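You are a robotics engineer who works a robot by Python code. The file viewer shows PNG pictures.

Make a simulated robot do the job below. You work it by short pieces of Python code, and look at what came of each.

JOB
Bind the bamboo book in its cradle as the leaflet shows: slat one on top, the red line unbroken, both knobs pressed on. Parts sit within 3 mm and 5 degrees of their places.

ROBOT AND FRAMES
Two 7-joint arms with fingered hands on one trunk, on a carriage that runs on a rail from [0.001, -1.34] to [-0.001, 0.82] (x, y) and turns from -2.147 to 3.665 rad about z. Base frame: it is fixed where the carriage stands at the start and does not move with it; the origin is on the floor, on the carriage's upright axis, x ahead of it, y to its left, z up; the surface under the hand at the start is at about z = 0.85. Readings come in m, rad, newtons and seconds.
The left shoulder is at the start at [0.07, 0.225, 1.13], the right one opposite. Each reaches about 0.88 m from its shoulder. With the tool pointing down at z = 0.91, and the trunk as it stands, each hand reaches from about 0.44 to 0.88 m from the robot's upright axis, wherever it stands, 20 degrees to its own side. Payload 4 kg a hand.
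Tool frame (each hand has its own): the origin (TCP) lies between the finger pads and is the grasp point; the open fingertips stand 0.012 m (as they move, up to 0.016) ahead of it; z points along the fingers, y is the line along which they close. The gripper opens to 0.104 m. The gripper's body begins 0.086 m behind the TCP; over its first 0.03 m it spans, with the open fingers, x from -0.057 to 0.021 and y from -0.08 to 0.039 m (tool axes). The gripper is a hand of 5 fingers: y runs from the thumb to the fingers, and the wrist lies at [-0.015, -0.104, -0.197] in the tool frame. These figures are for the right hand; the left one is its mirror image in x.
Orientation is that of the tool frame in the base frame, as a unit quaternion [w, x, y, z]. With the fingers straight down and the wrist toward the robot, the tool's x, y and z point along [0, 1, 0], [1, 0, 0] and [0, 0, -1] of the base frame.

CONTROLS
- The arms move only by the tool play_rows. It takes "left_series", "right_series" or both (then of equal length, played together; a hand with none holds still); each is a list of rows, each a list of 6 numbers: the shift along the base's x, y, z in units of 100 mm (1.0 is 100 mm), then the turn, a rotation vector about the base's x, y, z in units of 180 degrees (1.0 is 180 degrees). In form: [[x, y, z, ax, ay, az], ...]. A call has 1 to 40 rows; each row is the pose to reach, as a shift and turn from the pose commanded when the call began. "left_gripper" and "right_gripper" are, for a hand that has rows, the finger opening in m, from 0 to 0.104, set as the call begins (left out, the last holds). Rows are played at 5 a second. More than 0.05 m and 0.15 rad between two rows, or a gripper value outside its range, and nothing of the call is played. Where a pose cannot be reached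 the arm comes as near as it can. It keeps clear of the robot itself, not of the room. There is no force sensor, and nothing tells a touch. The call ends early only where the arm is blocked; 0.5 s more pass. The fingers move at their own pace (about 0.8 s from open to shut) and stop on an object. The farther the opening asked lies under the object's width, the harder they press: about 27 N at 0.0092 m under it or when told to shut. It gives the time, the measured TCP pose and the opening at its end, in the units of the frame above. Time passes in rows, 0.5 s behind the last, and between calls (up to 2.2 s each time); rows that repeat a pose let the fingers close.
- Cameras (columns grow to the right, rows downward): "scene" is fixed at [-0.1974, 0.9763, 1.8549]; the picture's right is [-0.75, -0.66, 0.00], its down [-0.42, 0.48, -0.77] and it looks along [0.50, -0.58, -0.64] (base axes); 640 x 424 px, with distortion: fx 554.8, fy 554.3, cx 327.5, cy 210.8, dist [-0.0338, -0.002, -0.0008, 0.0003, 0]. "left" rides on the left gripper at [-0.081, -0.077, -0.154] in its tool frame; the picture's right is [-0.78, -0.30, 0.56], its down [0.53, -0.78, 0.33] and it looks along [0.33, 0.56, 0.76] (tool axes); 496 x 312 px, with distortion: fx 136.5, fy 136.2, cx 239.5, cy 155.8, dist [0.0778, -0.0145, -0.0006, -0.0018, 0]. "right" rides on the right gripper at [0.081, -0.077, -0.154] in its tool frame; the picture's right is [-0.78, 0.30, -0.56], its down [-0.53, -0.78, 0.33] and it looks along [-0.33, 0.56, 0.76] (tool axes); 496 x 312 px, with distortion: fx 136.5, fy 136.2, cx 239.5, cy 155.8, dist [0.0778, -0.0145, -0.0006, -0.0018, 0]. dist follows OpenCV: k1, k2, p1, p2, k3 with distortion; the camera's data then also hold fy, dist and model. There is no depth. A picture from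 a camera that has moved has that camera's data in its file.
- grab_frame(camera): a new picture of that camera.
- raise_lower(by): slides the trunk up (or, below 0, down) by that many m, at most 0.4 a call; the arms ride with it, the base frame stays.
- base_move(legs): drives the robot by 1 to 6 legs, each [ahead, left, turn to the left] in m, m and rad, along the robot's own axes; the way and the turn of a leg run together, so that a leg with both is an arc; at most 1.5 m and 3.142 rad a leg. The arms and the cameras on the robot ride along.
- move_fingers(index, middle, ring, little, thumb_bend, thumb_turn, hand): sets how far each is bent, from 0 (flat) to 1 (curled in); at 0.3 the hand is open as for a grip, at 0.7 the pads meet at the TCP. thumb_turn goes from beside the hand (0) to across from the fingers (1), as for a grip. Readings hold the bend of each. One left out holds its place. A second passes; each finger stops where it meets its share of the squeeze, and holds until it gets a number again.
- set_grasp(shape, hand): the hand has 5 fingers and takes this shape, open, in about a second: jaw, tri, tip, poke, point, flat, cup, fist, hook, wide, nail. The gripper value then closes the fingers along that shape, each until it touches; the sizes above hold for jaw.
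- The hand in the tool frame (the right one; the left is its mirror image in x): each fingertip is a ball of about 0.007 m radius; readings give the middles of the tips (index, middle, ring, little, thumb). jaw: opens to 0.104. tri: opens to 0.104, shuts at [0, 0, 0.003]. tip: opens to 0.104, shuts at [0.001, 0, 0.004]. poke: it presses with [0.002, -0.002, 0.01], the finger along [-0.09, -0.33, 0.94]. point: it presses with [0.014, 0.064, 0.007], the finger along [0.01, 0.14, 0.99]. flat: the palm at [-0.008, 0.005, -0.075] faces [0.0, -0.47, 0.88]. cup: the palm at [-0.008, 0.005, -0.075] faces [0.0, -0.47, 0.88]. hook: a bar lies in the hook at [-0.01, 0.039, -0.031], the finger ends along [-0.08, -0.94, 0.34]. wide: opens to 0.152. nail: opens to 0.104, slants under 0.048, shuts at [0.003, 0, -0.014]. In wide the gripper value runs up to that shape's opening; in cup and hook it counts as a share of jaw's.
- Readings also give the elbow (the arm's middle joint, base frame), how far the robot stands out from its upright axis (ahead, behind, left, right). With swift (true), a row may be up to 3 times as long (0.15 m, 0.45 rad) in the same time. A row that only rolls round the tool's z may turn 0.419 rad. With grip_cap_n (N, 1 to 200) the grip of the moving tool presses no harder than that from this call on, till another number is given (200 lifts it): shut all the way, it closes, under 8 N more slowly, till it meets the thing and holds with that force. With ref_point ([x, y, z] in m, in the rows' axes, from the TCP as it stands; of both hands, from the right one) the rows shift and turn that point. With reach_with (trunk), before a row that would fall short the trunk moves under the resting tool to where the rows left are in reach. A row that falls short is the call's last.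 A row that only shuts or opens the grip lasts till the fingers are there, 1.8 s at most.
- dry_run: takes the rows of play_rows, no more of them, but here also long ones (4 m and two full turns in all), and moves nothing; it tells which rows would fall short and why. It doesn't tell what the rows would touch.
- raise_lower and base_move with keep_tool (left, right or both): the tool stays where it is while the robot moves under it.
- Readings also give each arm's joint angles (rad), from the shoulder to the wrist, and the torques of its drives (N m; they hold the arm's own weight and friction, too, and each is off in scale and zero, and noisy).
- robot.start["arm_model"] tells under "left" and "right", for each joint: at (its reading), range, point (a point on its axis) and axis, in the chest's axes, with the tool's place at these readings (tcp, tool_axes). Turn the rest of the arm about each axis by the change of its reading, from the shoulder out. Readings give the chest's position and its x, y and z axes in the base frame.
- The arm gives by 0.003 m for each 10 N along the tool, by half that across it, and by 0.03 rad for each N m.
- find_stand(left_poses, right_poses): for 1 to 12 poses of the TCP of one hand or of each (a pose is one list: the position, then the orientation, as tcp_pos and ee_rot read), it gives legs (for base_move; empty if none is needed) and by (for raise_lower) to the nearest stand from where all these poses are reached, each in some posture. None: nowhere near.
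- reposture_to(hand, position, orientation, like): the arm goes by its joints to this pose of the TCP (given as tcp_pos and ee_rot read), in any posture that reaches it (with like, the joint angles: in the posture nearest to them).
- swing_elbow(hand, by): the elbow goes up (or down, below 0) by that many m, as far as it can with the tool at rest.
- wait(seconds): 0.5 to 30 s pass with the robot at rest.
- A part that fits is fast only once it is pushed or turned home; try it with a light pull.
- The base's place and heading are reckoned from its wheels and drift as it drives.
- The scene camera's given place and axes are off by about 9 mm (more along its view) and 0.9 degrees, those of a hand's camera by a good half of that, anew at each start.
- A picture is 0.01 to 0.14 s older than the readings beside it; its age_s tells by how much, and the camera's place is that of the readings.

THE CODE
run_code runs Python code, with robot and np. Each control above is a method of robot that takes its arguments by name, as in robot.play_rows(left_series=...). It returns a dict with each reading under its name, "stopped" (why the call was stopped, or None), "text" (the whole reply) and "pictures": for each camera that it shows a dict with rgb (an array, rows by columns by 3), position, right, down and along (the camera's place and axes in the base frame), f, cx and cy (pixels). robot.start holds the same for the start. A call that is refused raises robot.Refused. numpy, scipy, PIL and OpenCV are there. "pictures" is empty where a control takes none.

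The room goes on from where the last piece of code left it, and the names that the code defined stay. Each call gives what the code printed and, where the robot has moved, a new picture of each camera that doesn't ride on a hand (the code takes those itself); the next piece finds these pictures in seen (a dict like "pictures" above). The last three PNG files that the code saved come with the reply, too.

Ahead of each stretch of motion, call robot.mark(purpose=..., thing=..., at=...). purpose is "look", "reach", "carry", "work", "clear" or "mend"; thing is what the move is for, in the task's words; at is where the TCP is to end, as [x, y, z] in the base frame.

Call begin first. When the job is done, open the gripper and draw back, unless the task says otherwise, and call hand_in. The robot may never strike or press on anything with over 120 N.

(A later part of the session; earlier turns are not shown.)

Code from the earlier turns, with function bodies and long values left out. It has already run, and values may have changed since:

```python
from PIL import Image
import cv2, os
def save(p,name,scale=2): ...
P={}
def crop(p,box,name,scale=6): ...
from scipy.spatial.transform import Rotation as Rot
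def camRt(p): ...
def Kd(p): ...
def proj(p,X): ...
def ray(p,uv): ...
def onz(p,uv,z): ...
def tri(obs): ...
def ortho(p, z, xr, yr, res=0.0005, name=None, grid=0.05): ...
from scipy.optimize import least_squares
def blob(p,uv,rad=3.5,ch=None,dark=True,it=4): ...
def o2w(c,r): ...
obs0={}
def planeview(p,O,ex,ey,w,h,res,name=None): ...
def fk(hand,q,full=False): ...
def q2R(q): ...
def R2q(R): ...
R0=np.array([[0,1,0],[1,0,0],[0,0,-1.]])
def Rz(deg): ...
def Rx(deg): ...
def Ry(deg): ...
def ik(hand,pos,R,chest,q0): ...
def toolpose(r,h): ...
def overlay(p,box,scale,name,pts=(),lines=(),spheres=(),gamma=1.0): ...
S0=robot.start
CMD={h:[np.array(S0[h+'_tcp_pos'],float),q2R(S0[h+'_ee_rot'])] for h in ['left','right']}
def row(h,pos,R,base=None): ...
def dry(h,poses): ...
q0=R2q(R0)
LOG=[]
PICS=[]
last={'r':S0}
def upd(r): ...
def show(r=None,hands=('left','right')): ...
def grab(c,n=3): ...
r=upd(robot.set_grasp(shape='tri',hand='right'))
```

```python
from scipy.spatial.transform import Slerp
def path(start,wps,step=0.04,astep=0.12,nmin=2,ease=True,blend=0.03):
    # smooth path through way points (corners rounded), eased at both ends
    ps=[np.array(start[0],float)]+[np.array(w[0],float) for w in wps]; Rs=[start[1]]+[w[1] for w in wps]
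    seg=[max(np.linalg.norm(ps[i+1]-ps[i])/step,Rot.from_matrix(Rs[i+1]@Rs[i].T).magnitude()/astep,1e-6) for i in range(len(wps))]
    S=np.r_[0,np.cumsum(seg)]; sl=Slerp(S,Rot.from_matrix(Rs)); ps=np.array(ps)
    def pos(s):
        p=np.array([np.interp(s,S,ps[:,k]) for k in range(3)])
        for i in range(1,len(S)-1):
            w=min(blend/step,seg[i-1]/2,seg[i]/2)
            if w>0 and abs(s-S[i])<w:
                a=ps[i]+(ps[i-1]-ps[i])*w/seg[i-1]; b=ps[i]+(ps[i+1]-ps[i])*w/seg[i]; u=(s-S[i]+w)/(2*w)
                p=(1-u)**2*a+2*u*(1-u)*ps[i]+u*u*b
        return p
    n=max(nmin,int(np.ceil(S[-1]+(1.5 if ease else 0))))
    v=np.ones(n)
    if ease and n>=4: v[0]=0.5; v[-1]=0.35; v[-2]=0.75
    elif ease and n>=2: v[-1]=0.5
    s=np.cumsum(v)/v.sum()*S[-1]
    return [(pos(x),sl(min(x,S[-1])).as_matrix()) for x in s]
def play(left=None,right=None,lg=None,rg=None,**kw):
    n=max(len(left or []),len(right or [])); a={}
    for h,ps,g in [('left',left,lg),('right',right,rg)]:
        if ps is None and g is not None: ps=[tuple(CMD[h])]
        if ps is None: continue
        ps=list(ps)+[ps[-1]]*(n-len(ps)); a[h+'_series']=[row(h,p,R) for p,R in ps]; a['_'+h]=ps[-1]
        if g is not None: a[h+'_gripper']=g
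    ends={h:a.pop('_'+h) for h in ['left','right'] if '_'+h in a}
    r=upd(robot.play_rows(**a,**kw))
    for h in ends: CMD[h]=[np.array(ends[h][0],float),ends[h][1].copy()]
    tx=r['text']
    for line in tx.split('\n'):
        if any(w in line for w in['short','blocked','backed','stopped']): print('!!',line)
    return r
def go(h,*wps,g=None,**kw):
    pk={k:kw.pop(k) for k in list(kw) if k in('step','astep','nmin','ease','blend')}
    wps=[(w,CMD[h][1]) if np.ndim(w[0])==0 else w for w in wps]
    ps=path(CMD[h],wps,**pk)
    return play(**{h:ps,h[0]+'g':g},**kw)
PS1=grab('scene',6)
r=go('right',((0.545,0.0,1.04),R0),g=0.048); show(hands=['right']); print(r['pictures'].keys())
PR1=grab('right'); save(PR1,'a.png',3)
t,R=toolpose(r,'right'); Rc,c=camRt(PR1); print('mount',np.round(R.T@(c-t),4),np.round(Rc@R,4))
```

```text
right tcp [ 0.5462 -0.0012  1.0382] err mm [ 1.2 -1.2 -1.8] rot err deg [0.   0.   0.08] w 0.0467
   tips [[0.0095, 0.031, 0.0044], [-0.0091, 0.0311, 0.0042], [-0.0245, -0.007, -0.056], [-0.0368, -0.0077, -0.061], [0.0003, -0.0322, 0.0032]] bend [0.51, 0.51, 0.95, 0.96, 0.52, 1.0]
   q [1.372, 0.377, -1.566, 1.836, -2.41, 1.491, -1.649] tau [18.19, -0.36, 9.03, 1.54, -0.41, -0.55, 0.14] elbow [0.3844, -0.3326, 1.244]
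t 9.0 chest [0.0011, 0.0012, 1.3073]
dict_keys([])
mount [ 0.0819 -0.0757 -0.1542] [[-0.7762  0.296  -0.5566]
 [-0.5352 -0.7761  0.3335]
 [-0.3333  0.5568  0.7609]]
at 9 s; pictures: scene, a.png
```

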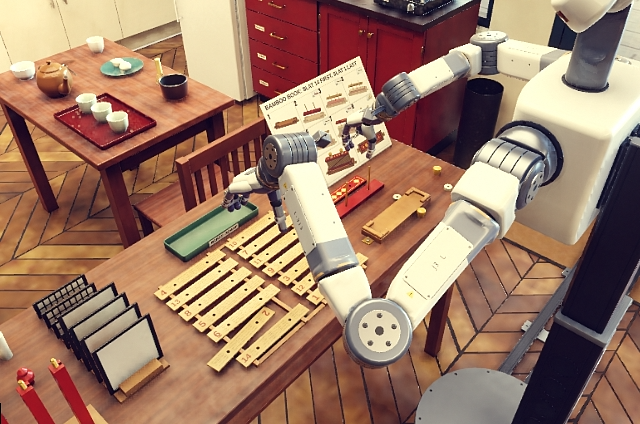

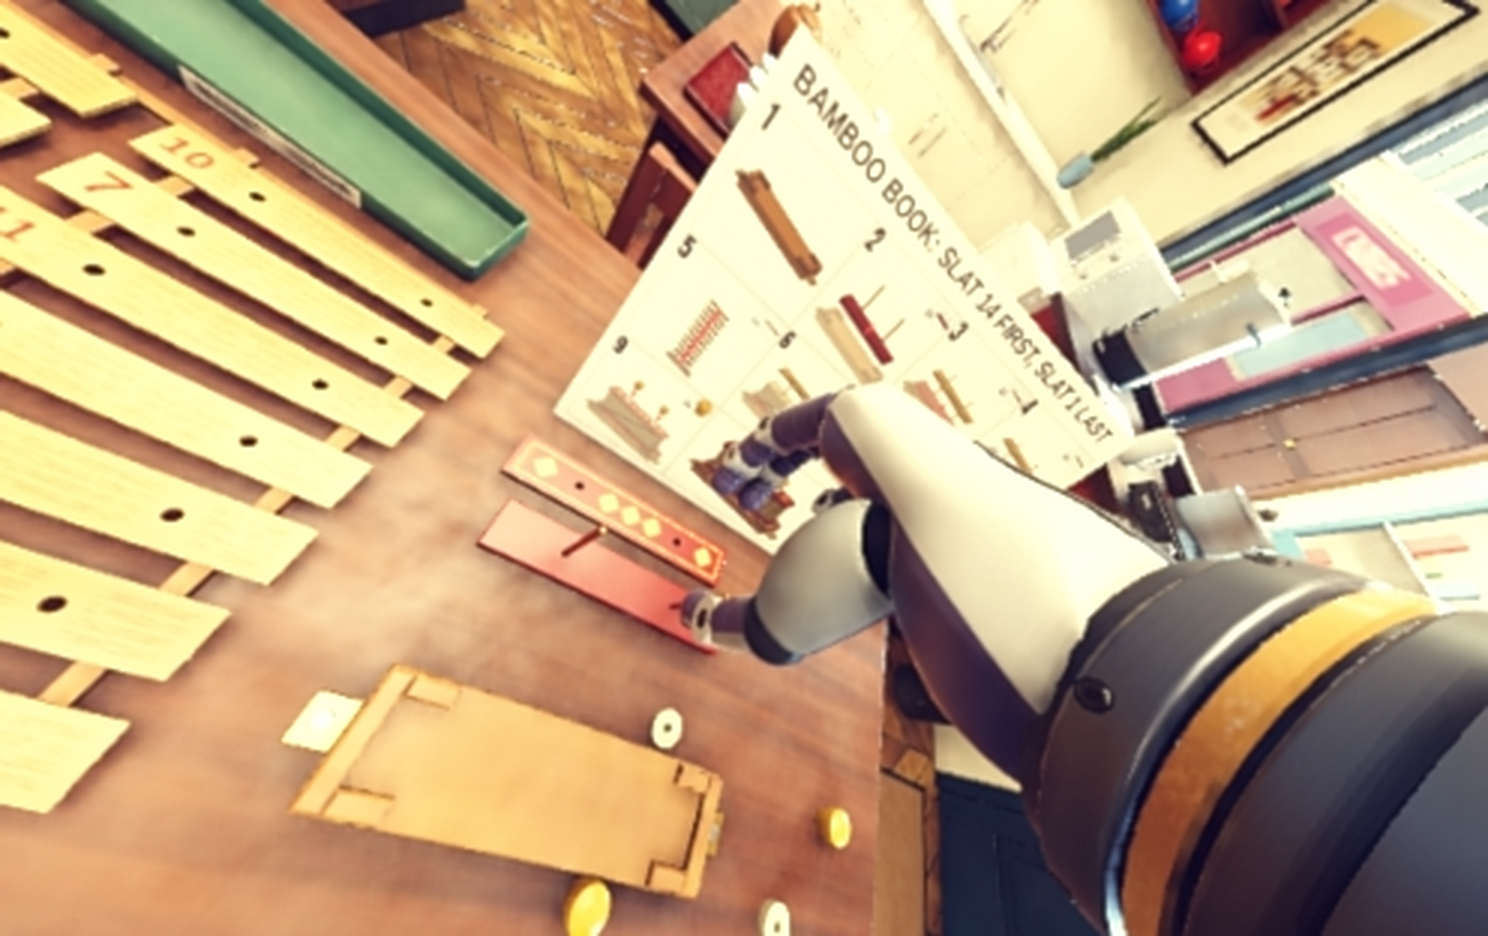

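```python
CAL={c:np.zeros(6) for c in ['scene','left','right']}   # rotvec (cam frame), shift (cam frame)
def corr(p,cal=None,extra=None):
    cal=CAL[p['cam']] if cal is None else cal
    if extra is not None: cal=cal+extra
    R,c=camRt(p); R2=Rot.from_rotvec(cal[:3]).as_matrix()@R; q=dict(p)
    q['position']=c+R.T@cal[3:]; q['right'],q['down'],q['along']=R2; return q
def holefit(p,X,rad=0.0035,ch=1,dark=True,it=4,Rout=None):
    # centroid of a dark disc, worked out in the plane of the part
    pc=corr(p); X=np.array(X,float); g=(p['rgb'][...,ch].astype(np.float32)/255)**1.0
    J=np.array([proj(pc,X+[1e-4,0,0])-proj(pc,X),proj(pc,X+[0,1e-4,0])-proj(pc,X)]).T/1e-4
    uv=proj(pc,X)
    if not(5<uv[0]<g.shape[1]-6 and 5<uv[1]<g.shape[0]-6): return None
    C=J@J.T*rad**2+np.eye(2)*1.9**2*(1 if p['cam']!='scene' else 0.7); Ci=np.linalg.inv(C); Rr=int(np.sqrt(np.linalg.eigvalsh(C)[-1])*1.6+2)
    for _ in range(it+3):
        u0,v0=int(round(uv[0])),int(round(uv[1]))
        if u0-Rr<0 or v0-Rr<0 or u0+Rr+1>g.shape[1] or v0+Rr+1>g.shape[0]: return None
        V,U=np.mgrid[v0-Rr:v0+Rr+1,u0-Rr:u0+Rr+1]; G=g[v0-Rr:v0+Rr+1,u0-Rr:u0+Rr+1]
        D=np.stack([U-uv[0],V-uv[1]],-1); m=np.sqrt(np.einsum('...i,ij,...j',D,Ci,D))
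        bg=np.median(G[(m>1.15)&(m<1.6)]); w=(bg-G) if dark else (G-bg); pk=w[m<1.1].max()
        w=np.clip(w-0.2*pk,0,None)*np.clip((1.4-m)*3,0,1)
        if w.sum()<=0 or pk<0.1: return None
        uv=np.array([(w*U).sum(),(w*V).sum()])/w.sum()
    return uv
PT={}
for k,o in obs0.items():
    if len(o)>1: PT[k]=tri([(P[c],uv) for c,uv in o.items()])[0]
    else:
        c,uv=list(o.items())[0]; PT[k]=onz(P[c],uv,0.858)[0]
PT['W1']=np.array([0.484,-0.101,0.853]); PT['W2']=np.array([0.388,-0.238,0.853])
OBS={}  # (pic id,key)->uv
for k,o in obs0.items():
    for c,uv in o.items():
        X=onz(P[c],uv,PT[k][2])[0]; b=holefit(P[c],X,ch=0 if k[0]=='F' else 1)
        if b is not None: OBS[(P[c]['id'],k)]=b
def addobs(p,d,scale=1,zs=None):
    for k,uv in d.items():
        uv=np.array(uv)/scale-(0.5-0.5/scale); X=onz(corr(p),uv,PT[k][2])[0]; b=holefit(p,X,ch=0 if k[0]=='F' else 1)
        if b is None: print('fail',k); continue
        OBS[(p['id'],k)]=b
addobs(PR1,{'10a':(258,197),'10b':(427,302),'7a':(186,231),'7b':(381,341),'11a':(94,269),'11b':(320,384),'9b':(249,441),'3b':(172,515),'12b':(52,604),'Fa':(579,485),'Fb':(677,542),'W1':(667,728),'W2':(776,926)},3)
addobs(P['right'],{'W1':(507,795)},3)
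addobs(P['scene'],{'W1':(1191,590),'W2':(1344,559)},3)
overlay(corr(PS1),(145,220,380,380),7,'b.png',pts=[PT[k] for k in PT]);
```

```text
fail W2
at 9 s; pictures: b.png
```

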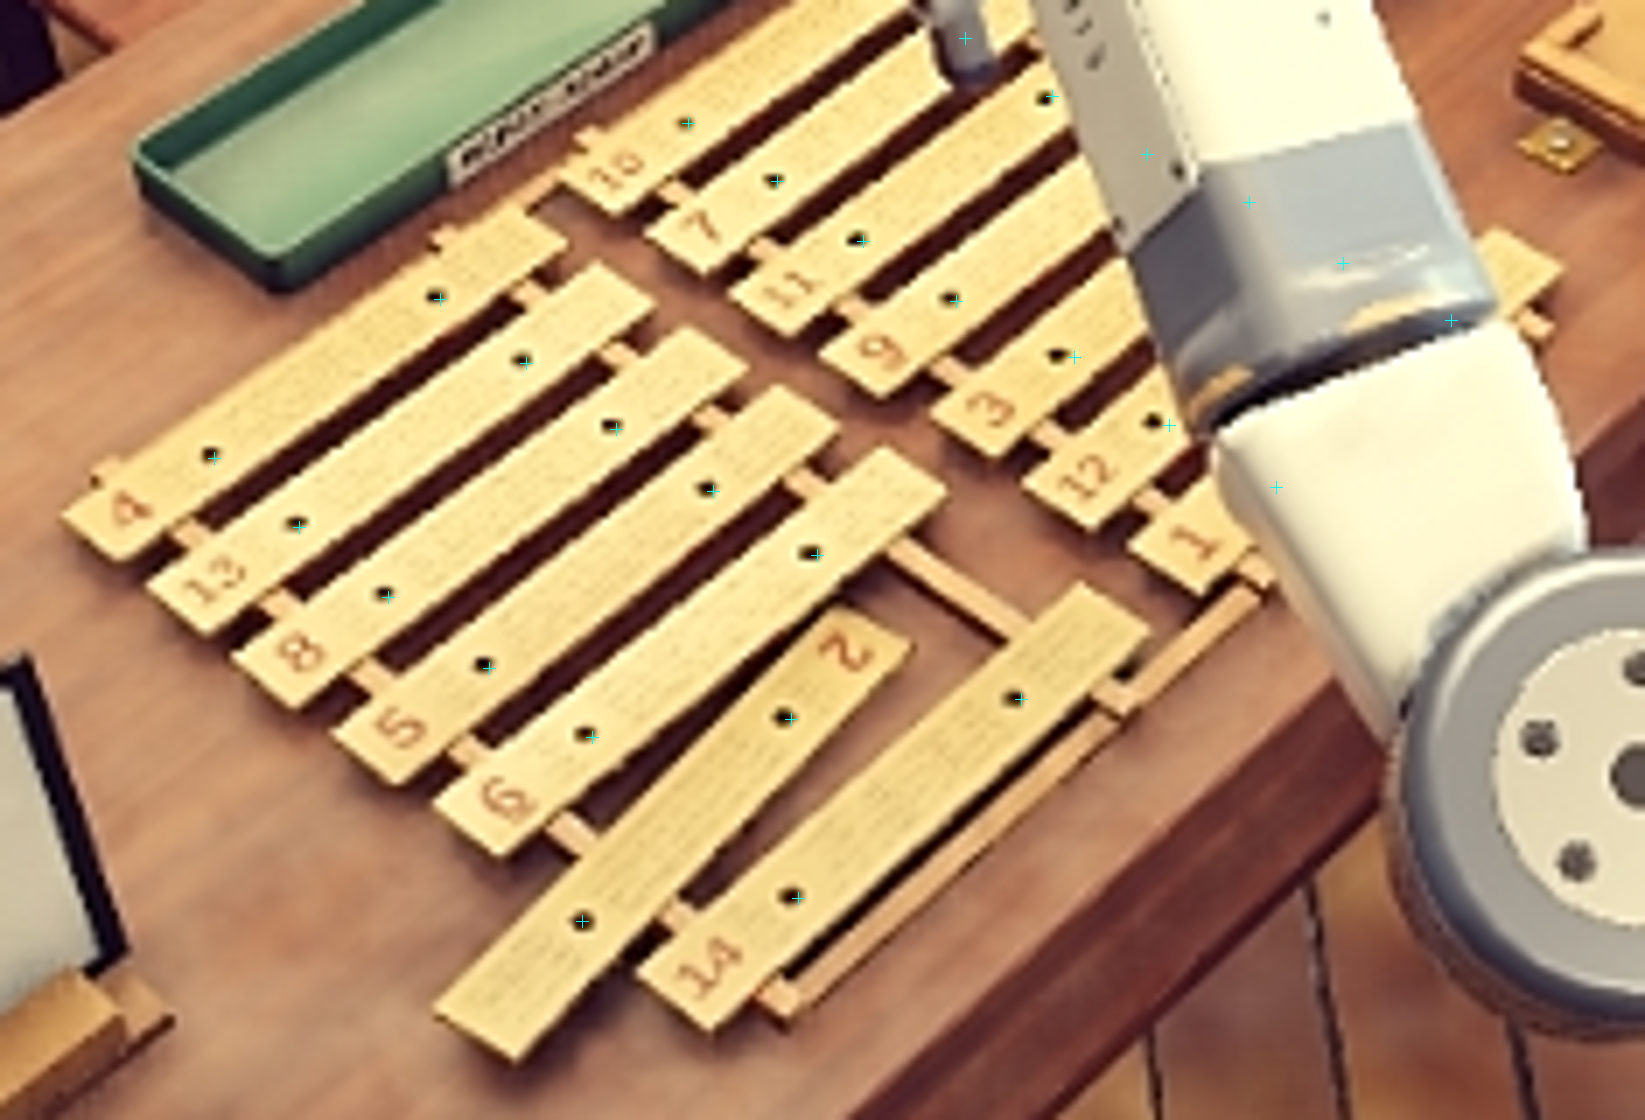

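```python
addobs(PS1,{'3a':((1057+145*7),(355+220*7)),'12a':(1154+145*7,421+220*7),'11b':(1045+145*7,97+220*7)},7)
TIPOBS=[]  # (pic, tool point, uv, sigma)
SL=[str(i) for i in range(1,15)]
def BA(verbose=True,sp=0.0005,sr=0.001,skip=()):
    keys=sorted({k for _,k in OBS}); ids=sorted({i for i,_ in OBS}); hid=[i for i in ids if PICS[i]['cam']!='scene']
    cams=['scene','left','right']
    x0=np.r_[np.concatenate([CAL[c] for c in cams]),np.concatenate([PT[k] for k in keys]),np.zeros(6*len(hid)),0.858,0.1]
    byid={i:[k for (j,k) in OBS if j==i] for i in ids}
    def unpack(x):
        cal={c:x[6*i:6*i+6] for i,c in enumerate(cams)}; n=18+3*len(keys)
        return cal,dict(zip(keys,x[18:n].reshape(-1,3))),dict(zip(hid,x[n:-2].reshape(-1,6))),x[-2],x[-1]
    def f(x,rep=False):
        cal,pt,ex,zs,d=unpack(x); o=[]
        for i in ids:
            p=PICS[i]; pc=corr(p,cal[p['cam']],ex.get(i)); e=proj(pc,np.array([pt[k] for k in byid[i]]))-np.array([OBS[(i,k)] for k in byid[i]])
            o.append(e.ravel()/0.15)
            if rep: print(i,p['cam'],len(e),'rms',e.std().round(2),'worst',byid[i][np.abs(e).max(1).argmax()],np.abs(e).max().round(2),'ex',np.round(ex[i]*1000,1) if i in ex else '')
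        for p,Xt,uv,s in TIPOBS:
            t,R=toolpose(p['r'],p['cam']); e=proj(corr(p,cal[p['cam']]),R@Xt+t)-uv; o.append(e/s)
            if rep: print('tip',p['id'],e.round(2))
        for c in cams:
            s=1 if c=='scene' else 0.6; o.append(cal[c][:3]/(0.009*s)); o.append(cal[c][3:]/(0.0055*s))
        for i in hid: o.append(ex[i][:3]/sr); o.append(ex[i][3:]/sp)
        for s in SL+['F']:
            if s+'a' in pt and s+'b' in pt: o.append([(np.linalg.norm(pt[s+'a']-pt[s+'b'])-d)/0.0001])
            if s not in('2','F'): o.append([(pt[s+e][2]-zs)/0.0001 for e in 'ab' if s+e in pt])
        o.append([(pt['Fa'][2]-pt['Fb'][2])/0.0001,(d-0.1)/0.003])
        o.append([(pt[k][2]-PT[k][2])/0.05 for k in keys])
        return np.concatenate(o)
    s=least_squares(f,x0,x_scale=0.001,loss='soft_l1',f_scale=2)
    cal,pt,ex,zs,d=unpack(s.x); cov=np.linalg.inv(s.jac.T@s.jac); sd=np.sqrt(np.diag(cov))
    for c in cams: CAL[c]=cal[c].copy()
    for k in pt: PT[k]=pt[k].copy()
    global EX,ZS,DH; EX=ex; ZS=zs; DH=d
    if verbose:
        f(s.x,True)
        for i,c in enumerate(cams): print(c,np.round(cal[c]*1000,1),'sd',np.round(sd[6*i:6*i+6]*1000,1))
        print('zs',round(zs,4),sd[-2].round(4),'d',round(d,5),sd[-1].round(5))
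BA()
for k in ['Fa','Fb','W1','W2','2a','2b','14a','14b']: print(k,PT[k].round(4))
```

```text
0 scene 25 rms 0.06 worst 1b 0.19 ex 
1 left 29 rms 0.06 worst 10a 0.22 ex [ 0.  -0.   0.1 -0.  -0.   0. ]
2 right 10 rms 0.07 worst Fa 0.28 ex [ 0.1 -0.4  0.3  0.4  0.1 -0.1]
3 scene 3 rms 0.1 worst 11b 0.18 ex 
4 right 12 rms 0.04 worst 10a 0.08 ex [ 0.1  0.4 -0.3 -0.4 -0.1  0. ]
scene [-3.3  2.4  1.4  5.9  2.1  5. ] sd [1.6 2.7 2.4 3.8 3.  4.3]
left [ 0.1 -0.1  3.5 -1.9 -1.5  1.7] sd [2.8 2.4 2.8 2.4 2.4 2.3]
right [ 4.5  0.6 -1.6 -0.5  0.7 -1.7] sd [2.7 2.5 2.6 2.4 2.5 2.4]
zs 0.8626 0.0028 d 0.10022 0.00037
Fa [0.6147 0.0494 0.858 ]
Fb [ 0.6145 -0.0509  0.858 ]
W1 [ 0.4805 -0.1029  0.8562]
W2 [ 0.3982 -0.246   0.853 ]
2a [0.4305 0.5776 0.8653]
2b [0.4475 0.4791 0.8575]
14a [0.3918 0.5278 0.8626]
14b [0.3944 0.4276 0.8626]
at 9 s; pictures: none, as the robot has not moved
```

```python
def tipsw(p,h=None):
    h=h or p['cam']; t,R=toolpose(p['r'],h); return np.array(p['r'][h+'_fingertips'])@R.T+t
overlay(corr(PR1),(215,130,285,225),12,'a.png',spheres=[(x,0.007) for x in tipsw(PR1)],gamma=0.8);
PS2=grab('scene',6)
overlay(corr(PS2),(335,100,395,165),14,'b.png',spheres=[(x,0.007) for x in tipsw(PS2,'right')],gamma=0.8);
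PL1=grab('left'); save(PL1,'c.png',3)
```

```text
at 9 s; pictures: a.png, b.png, c.png
```

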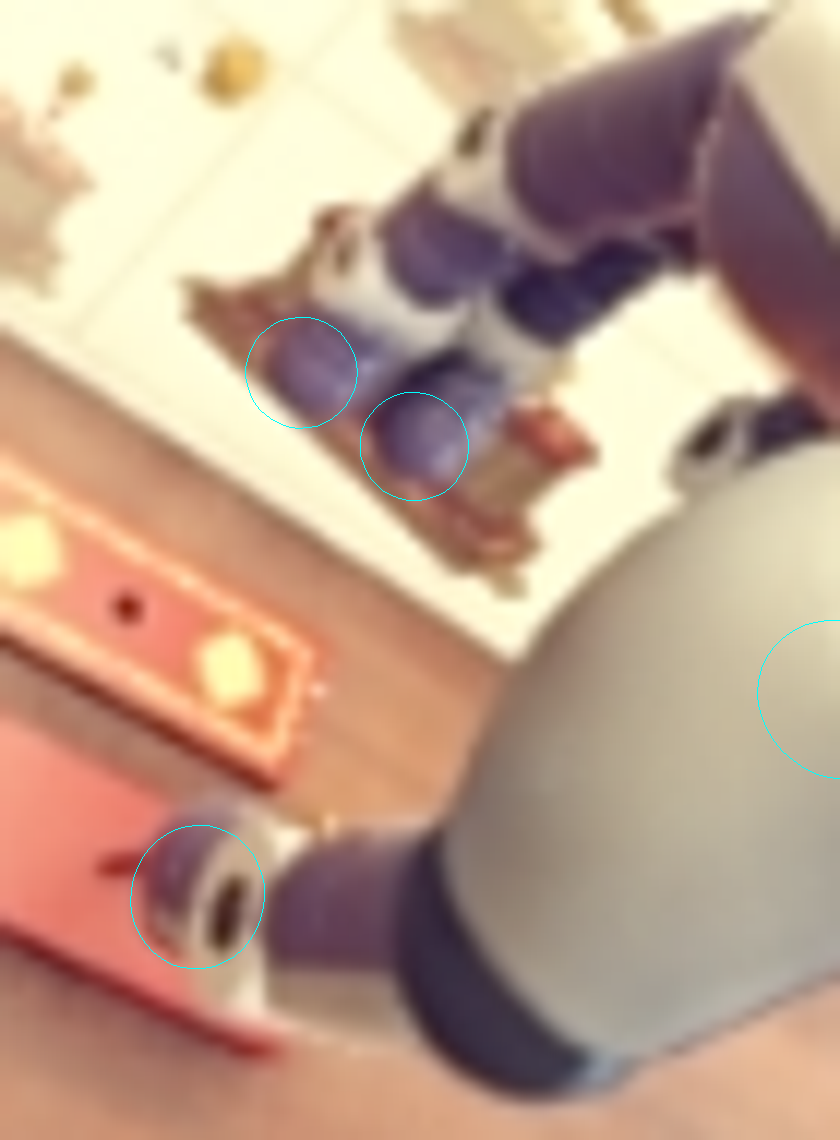

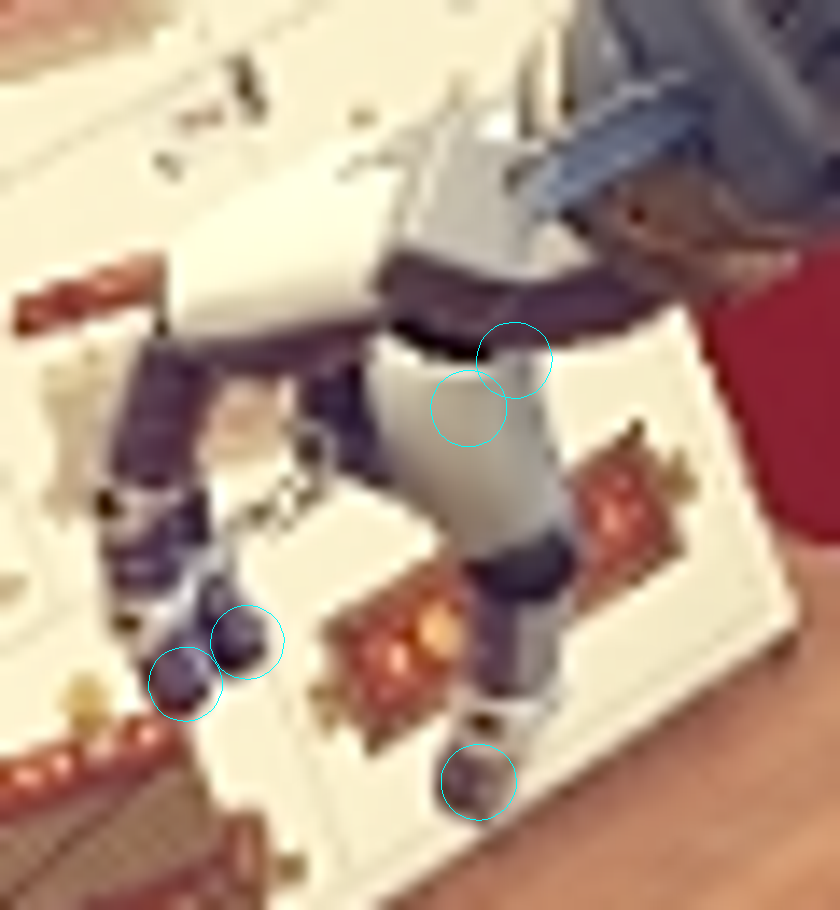

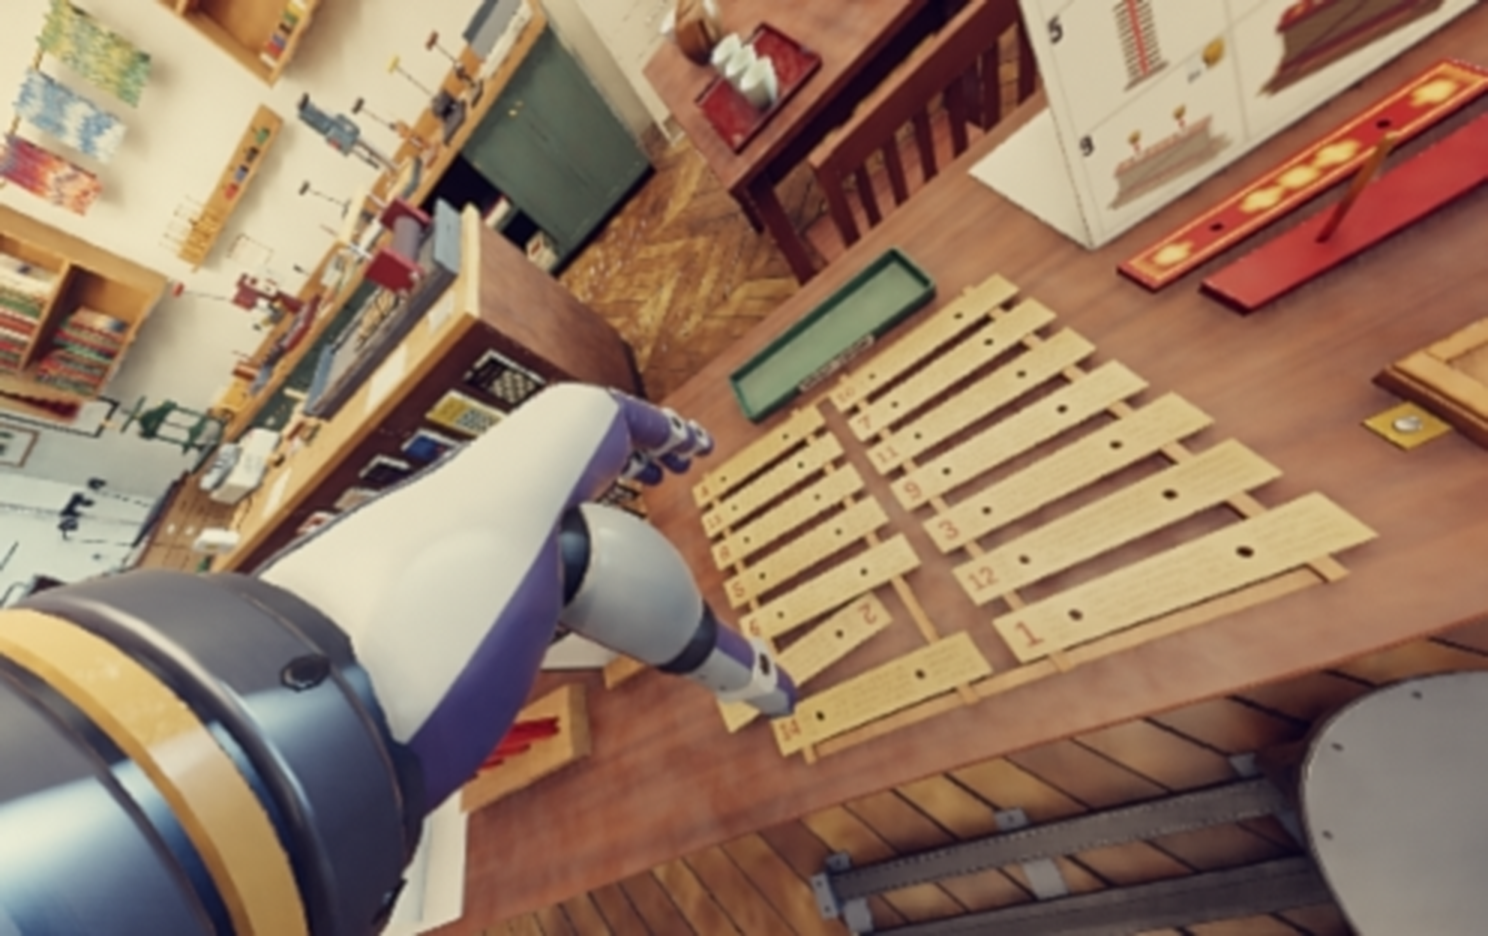

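```python
def z2p(uv,box,s): return np.array(uv)/s-0.5+np.array(box[:2])
def addtip(p,h,i,uv,s):
    t,R=toolpose(p['r'],h); TIPOBS.append((p,np.array(p['r'][h+'_fingertips'][i])@R.T+t,uv,s))
import types
def BA(verbose=True,sp=0.0005,sr=0.001,skip=()):
    keys=sorted({k for _,k in OBS}); ids=sorted({i for i,_ in OBS}); hid=[i for i in ids if PICS[i]['cam']!='scene']
    cams=['scene','left','right']
    x0=np.r_[np.concatenate([CAL[c] for c in cams]),np.concatenate([PT[k] for k in keys]),np.zeros(6*len(hid)),0.858,0.1]
    byid={i:[k for (j,k) in OBS if j==i] for i in ids}
    def unpack(x):
        cal={c:x[6*i:6*i+6] for i,c in enumerate(cams)}; n=18+3*len(keys)
        return cal,dict(zip(keys,x[18:n].reshape(-1,3))),dict(zip(hid,x[n:-2].reshape(-1,6))),x[-2],x[-1]
    def f(x,rep=False):
        cal,pt,ex,zs,d=unpack(x); o=[]
        for i in ids:
            p=PICS[i]; pc=corr(p,cal[p['cam']],ex.get(i)); e=proj(pc,np.array([pt[k] for k in byid[i]]))-np.array([OBS[(i,k)] for k in byid[i]])
            o.append(e.ravel()/0.12)
            if rep: print(i,p['cam'],len(e),'rms',e.std().round(2),'worst',byid[i][np.abs(e).max(1).argmax()],np.abs(e).max().round(2),'ex',np.round(ex[i]*1000,1) if i in ex else '')
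        for p,X,uv,s in TIPOBS:
            e=proj(corr(p,cal[p['cam']]),X)-uv; o.append(e/s)
            if rep: print('tip',p['id'],e.round(2),end='; ')
        for c in cams:
            s=1 if c=='scene' else 0.6; o.append(cal[c][:3]/(0.009*s)); o.append(cal[c][3:]/(0.0055*s))
        for i in hid: o.append(ex[i][:3]/sr); o.append(ex[i][3:]/sp)
        for s in SL+['F','B','T']:
            if s+'a' in pt and s+'b' in pt: o.append([(np.linalg.norm(pt[s+'a']-pt[s+'b'])-d)/0.0001])
            if s not in('2','F','B','T'): o.append([(pt[s+e][2]-zs)/0.0001 for e in 'ab' if s+e in pt])
        o.append([(pt['Fa'][2]-pt['Fb'][2])/0.0001,(d-0.1)/0.001])
        o.append([(pt[k][2]-PT[k][2])/0.05 for k in keys])
        return np.concatenate(o)
    s=least_squares(f,x0,x_scale=0.001,loss='soft_l1',f_scale=2)
    cal,pt,ex,zs,d=unpack(s.x); cov=np.linalg.inv(s.jac.T@s.jac); sd=np.sqrt(np.diag(cov))
    for c in cams: CAL[c]=cal[c].copy()
    for k in pt: PT[k]=pt[k].copy()
    global EX,ZS,DH; EX=ex; ZS=zs; DH=d
    if verbose:
        f(s.x,True); print()
        for i,c in enumerate(cams): print(c,np.round(cal[c]*1000,1),'sd',np.round(sd[6*i:6*i+6]*1000,1))
        print('zs',round(zs,4),sd[-2].round(4),'d',round(d,5),sd[-1].round(5))
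for i,uv in [(0,(318,360)),(1,(425,432)),(4,(200,875))]: addtip(PR1,'right',i,z2p(uv,(215,130),12),1.0)
for i,uv in [(0,(178,683)),(1,(238,637)),(4,(472,785))]: addtip(PS2,'right',i,z2p(uv,(335,100),14),0.6)
for i,uv in [(0,(395,255)),(1,(322,303)),(2,(238,345)),(4,(620,1005))]: addtip(P['left'],'left',i,z2p(uv,(190,120),9),1.2)
for i,uv in [(0,(385,252)),(1,(455,298)),(2,(538,335)),(4,(180,975))]: addtip(P['right'],'right',i,z2p(uv,(205,120),9),1.2)
BA()
for k in ['Fa','Fb','W1','W2','2a','2b','14a','14b']: print(k,PT[k].round(4))
def cx(p): return corr(p,None,EX.get(p['id']))
ortho(cx(PR1),0.861,(0.36,0.66),(-0.2,0.14),0.00025,'a.png',grid=0.02);
ortho(cx(P['right']),0.861,(0.36,0.66),(-0.2,0.14),0.00025,'b.png',grid=0.02);
ortho(cx(PS2),0.861,(0.36,0.66),(-0.2,0.14),0.00025,'c.png',grid=0.02);
```

```text
0 scene 25 rms 0.05 worst 1b 0.18 ex 
1 left 29 rms 0.06 worst 10a 0.2 ex [ 0.  -0.1  0.1  0.1  0.  -0.1]
2 right 10 rms 0.07 worst Fa 0.28 ex [ 0.1 -0.4  0.3  0.5  0.2 -0.1]
3 scene 3 rms 0.1 worst 11b 0.18 ex 
4 right 12 rms 0.04 worst 10a 0.08 ex [-0.1  0.3 -0.5 -0.3 -0.3  0. ]
tip 4 [-0.99 -0.08]; tip 4 [-0.54  0.04]; tip 4 [0.44 0.27]; tip 5 [ 0.03 -0.16]; tip 5 [0.16 0.15]; tip 5 [ 0.02 -0.45]; tip 1 [0.09 0.4 ]; tip 1 [0.4  0.29]; tip 1 [0.21 0.29]; tip 1 [-1.15 -1.15]; tip 2 [ 0.17 -0.1 ]; tip 2 [-0.05  0.27]; tip 2 [-0.07  1.06]; tip 2 [0.11 0.01]; 
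scene [-3.3  0.4 -0.4  4.   2.5  6.7] sd [1.4 1.9 1.7 2.9 2.1 3.2]
left [-0.7 -1.6  1.2 -1.9 -1.5  2. ] sd [2.4 1.9 1.9 0.9 0.9 1.1]
right [ 5.7 -0.4 -3.8 -1.3  2.2 -2.2] sd [2.2 2.1 1.9 0.7 0.7 1.2]
zs 0.8628 0.0016 d 0.10007 0.00029
Fa [0.6131 0.0491 0.8581]
Fb [ 0.6127 -0.051   0.8582]
W1 [ 0.4788 -0.1026  0.8564]
W2 [ 0.3962 -0.2454  0.853 ]
2a [0.4306 0.577  0.8655]
2b [0.4473 0.4786 0.8577]
14a [0.3919 0.5274 0.8628]
14b [0.3942 0.4273 0.8628]
at 9 s; pictures: a.png, b.png, c.png
```

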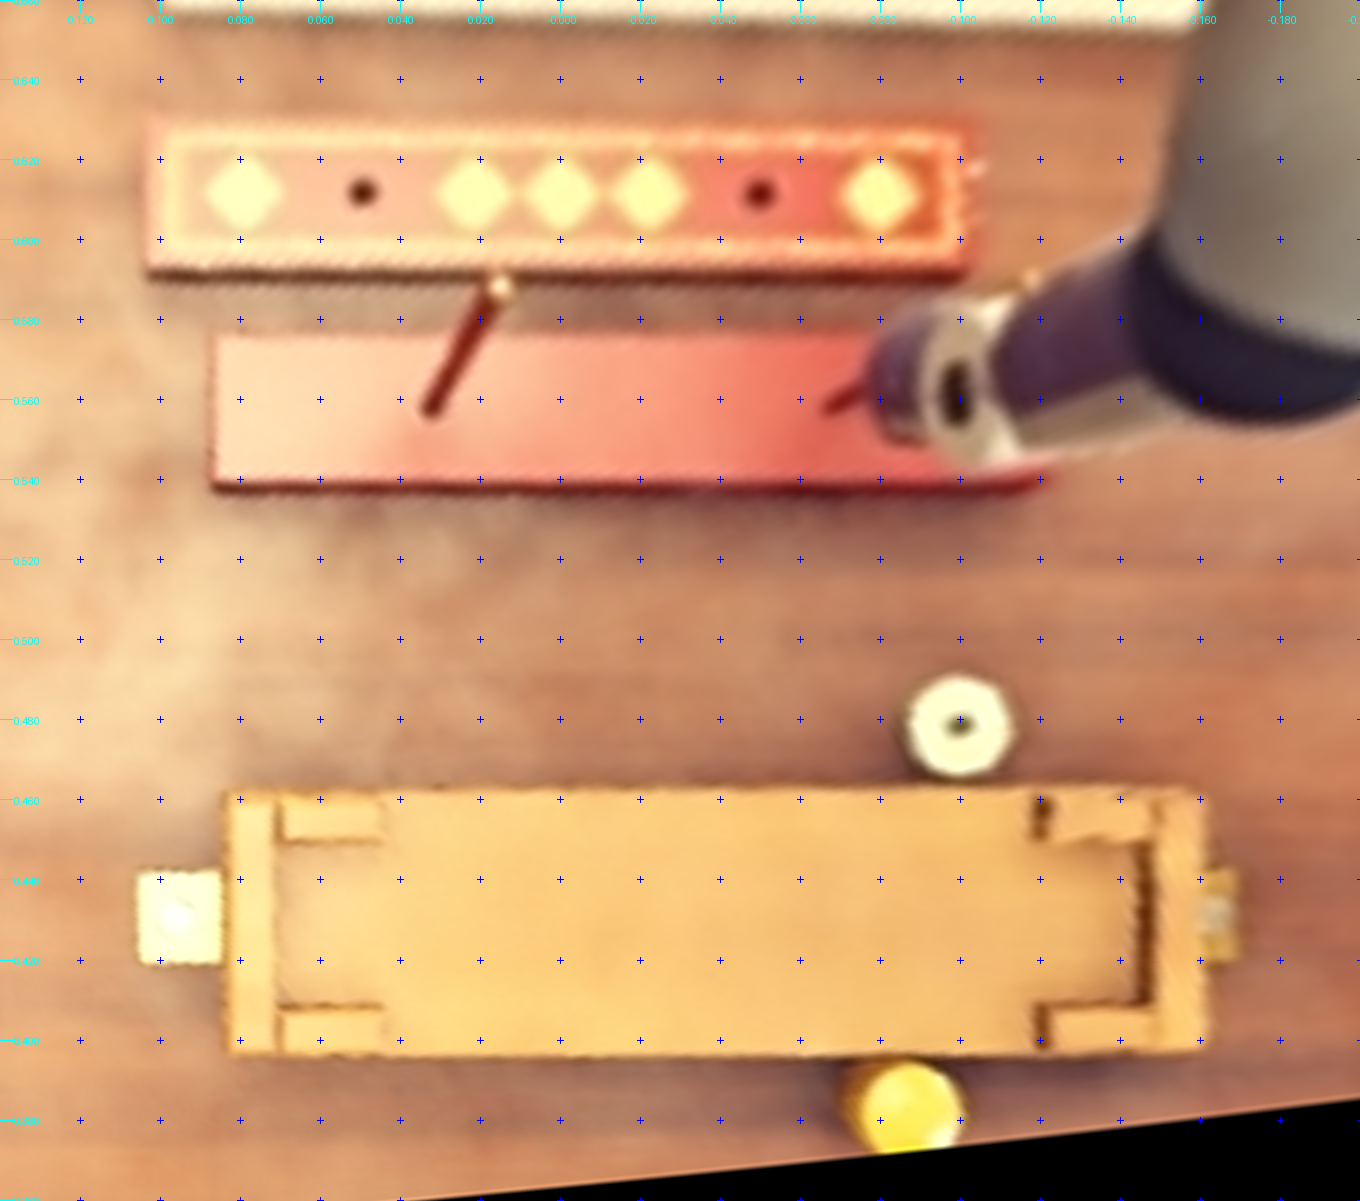

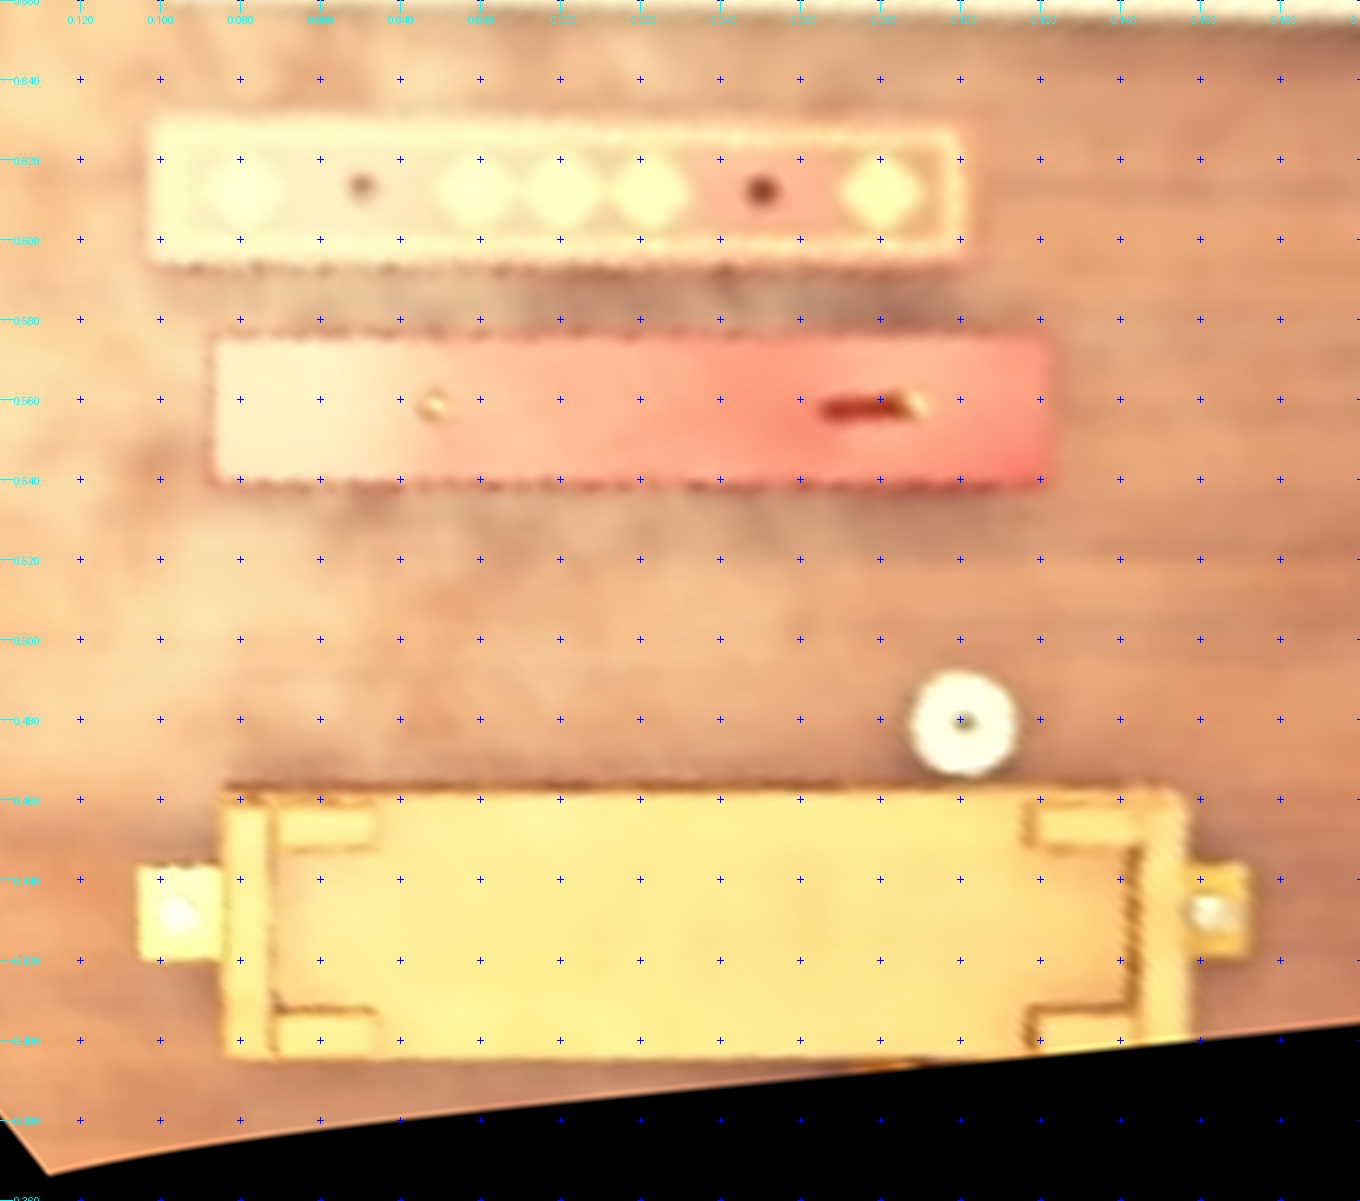

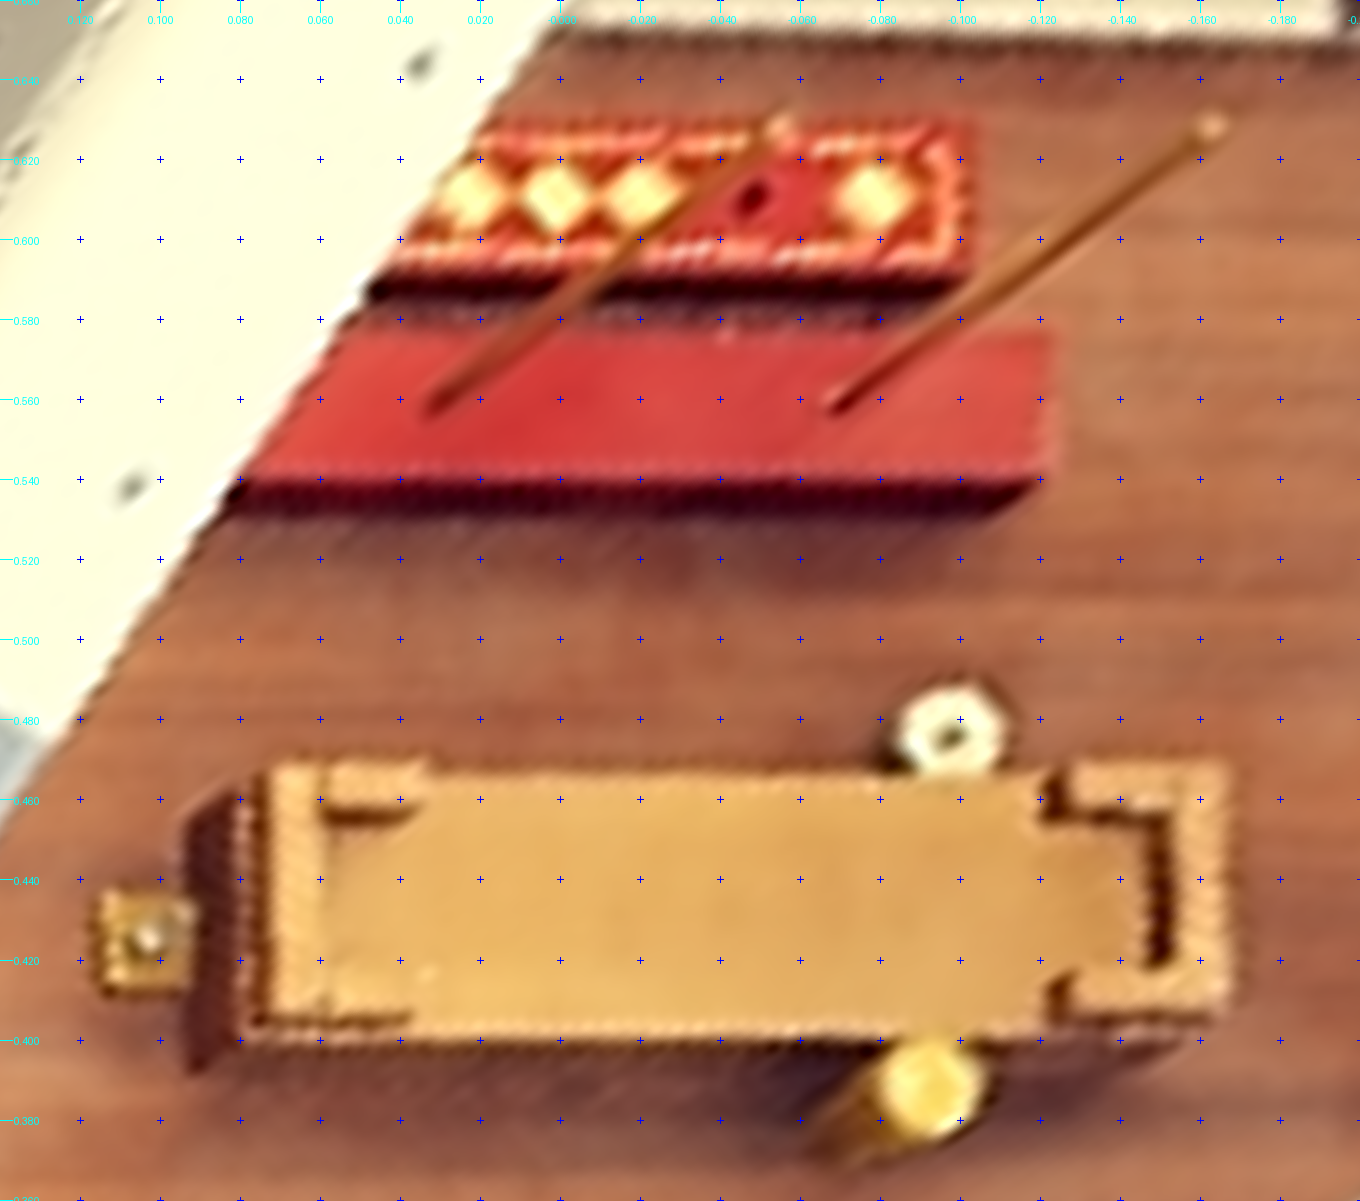

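```python
def o2p(p,c,r,z,xr,yr,res): return proj(cx(p),np.array([xr[1]-r*res,yr[1]-c*res,z]))
A=(0.861,(0.36,0.66),(-0.2,0.14),0.00025)
for nm,l in [('tipA',[(PR1,500,287),(P['right'],434,405),(PS2,780,127)]),('tipB',[(PR1,1032,280),(P['right'],915,404),(PS2,1212,127)]),
 ('baseA',[(PR1,431,408),(PS2,433,408)]),('baseB',[(PR1,831,408),(P['right'],830,410),(PS2,835,407)]),
 ('screwL',[(PR1,177,916),(P['right'],177,914),(PS2,149,938)]),('K1',[(PR1,913,1110),(PS2,933,1087)]),
 ('rimfarR',[(PR1,1206,795),(P['right'],1187,795),(PS2,1229,762)])]:
    print(nm,*tri([(cx(p),o2p(p,c,r,*A)) for p,c,r in l]))
ims=[ortho(cx(p),0.873,(0.385,0.475),(-0.18,0.11),0.0002,'t.png',grid=0.01) for p in [PR1,P['right'],PS2]]
def stack(fn,items,name,vert=True):
    out=[]
    for it in items: fn(it); out.append(np.array(Image.open('t.png')))
    Image.fromarray(np.concatenate(out,0 if vert else 1)).save(name); os.remove('t.png')
stack(lambda p:ortho(cx(p),0.873,(0.385,0.475),(-0.18,0.11),0.0002,'t.png',grid=0.02),[PR1,P['right'],PS2],'a.png')
```

```text
tipA [0.55754429 0.0324465  0.94539014] [array([-0.21, -0.17]), array([0.16, 0.04]), array([ 0.08, -0.02])]
tipB [ 0.55831649 -0.06733471  0.94483535] [array([-0.15,  0.26]), array([ 0.05, -0.29]), array([ 0.07, -0.12])]
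baseA [0.55775323 0.03225837 0.8614843 ] [array([-0.  ,  0.06]), array([-0.04, -0.01])]
baseB [ 0.55747481 -0.06728073  0.86225623] [array([0.  , 0.09]), array([0.01, 0.01]), array([-0.08, -0.  ])]
screwL [0.43002873 0.09633593 0.85382299] [array([-0.31,  0.08]), array([ 0.25, -0.12]), array([ 0.03, -0.02])]
K1 [ 0.38407456 -0.08499207  0.86816852] [array([0.13, 0.26]), array([-0.13,  0.08])]
rimfarR [ 0.46208731 -0.15322569  0.8722178 ] [array([ 0.07, -0.36]), array([0.04, 0.65]), array([-0.26,  0.15])]
at 9 s; pictures: a.png
```

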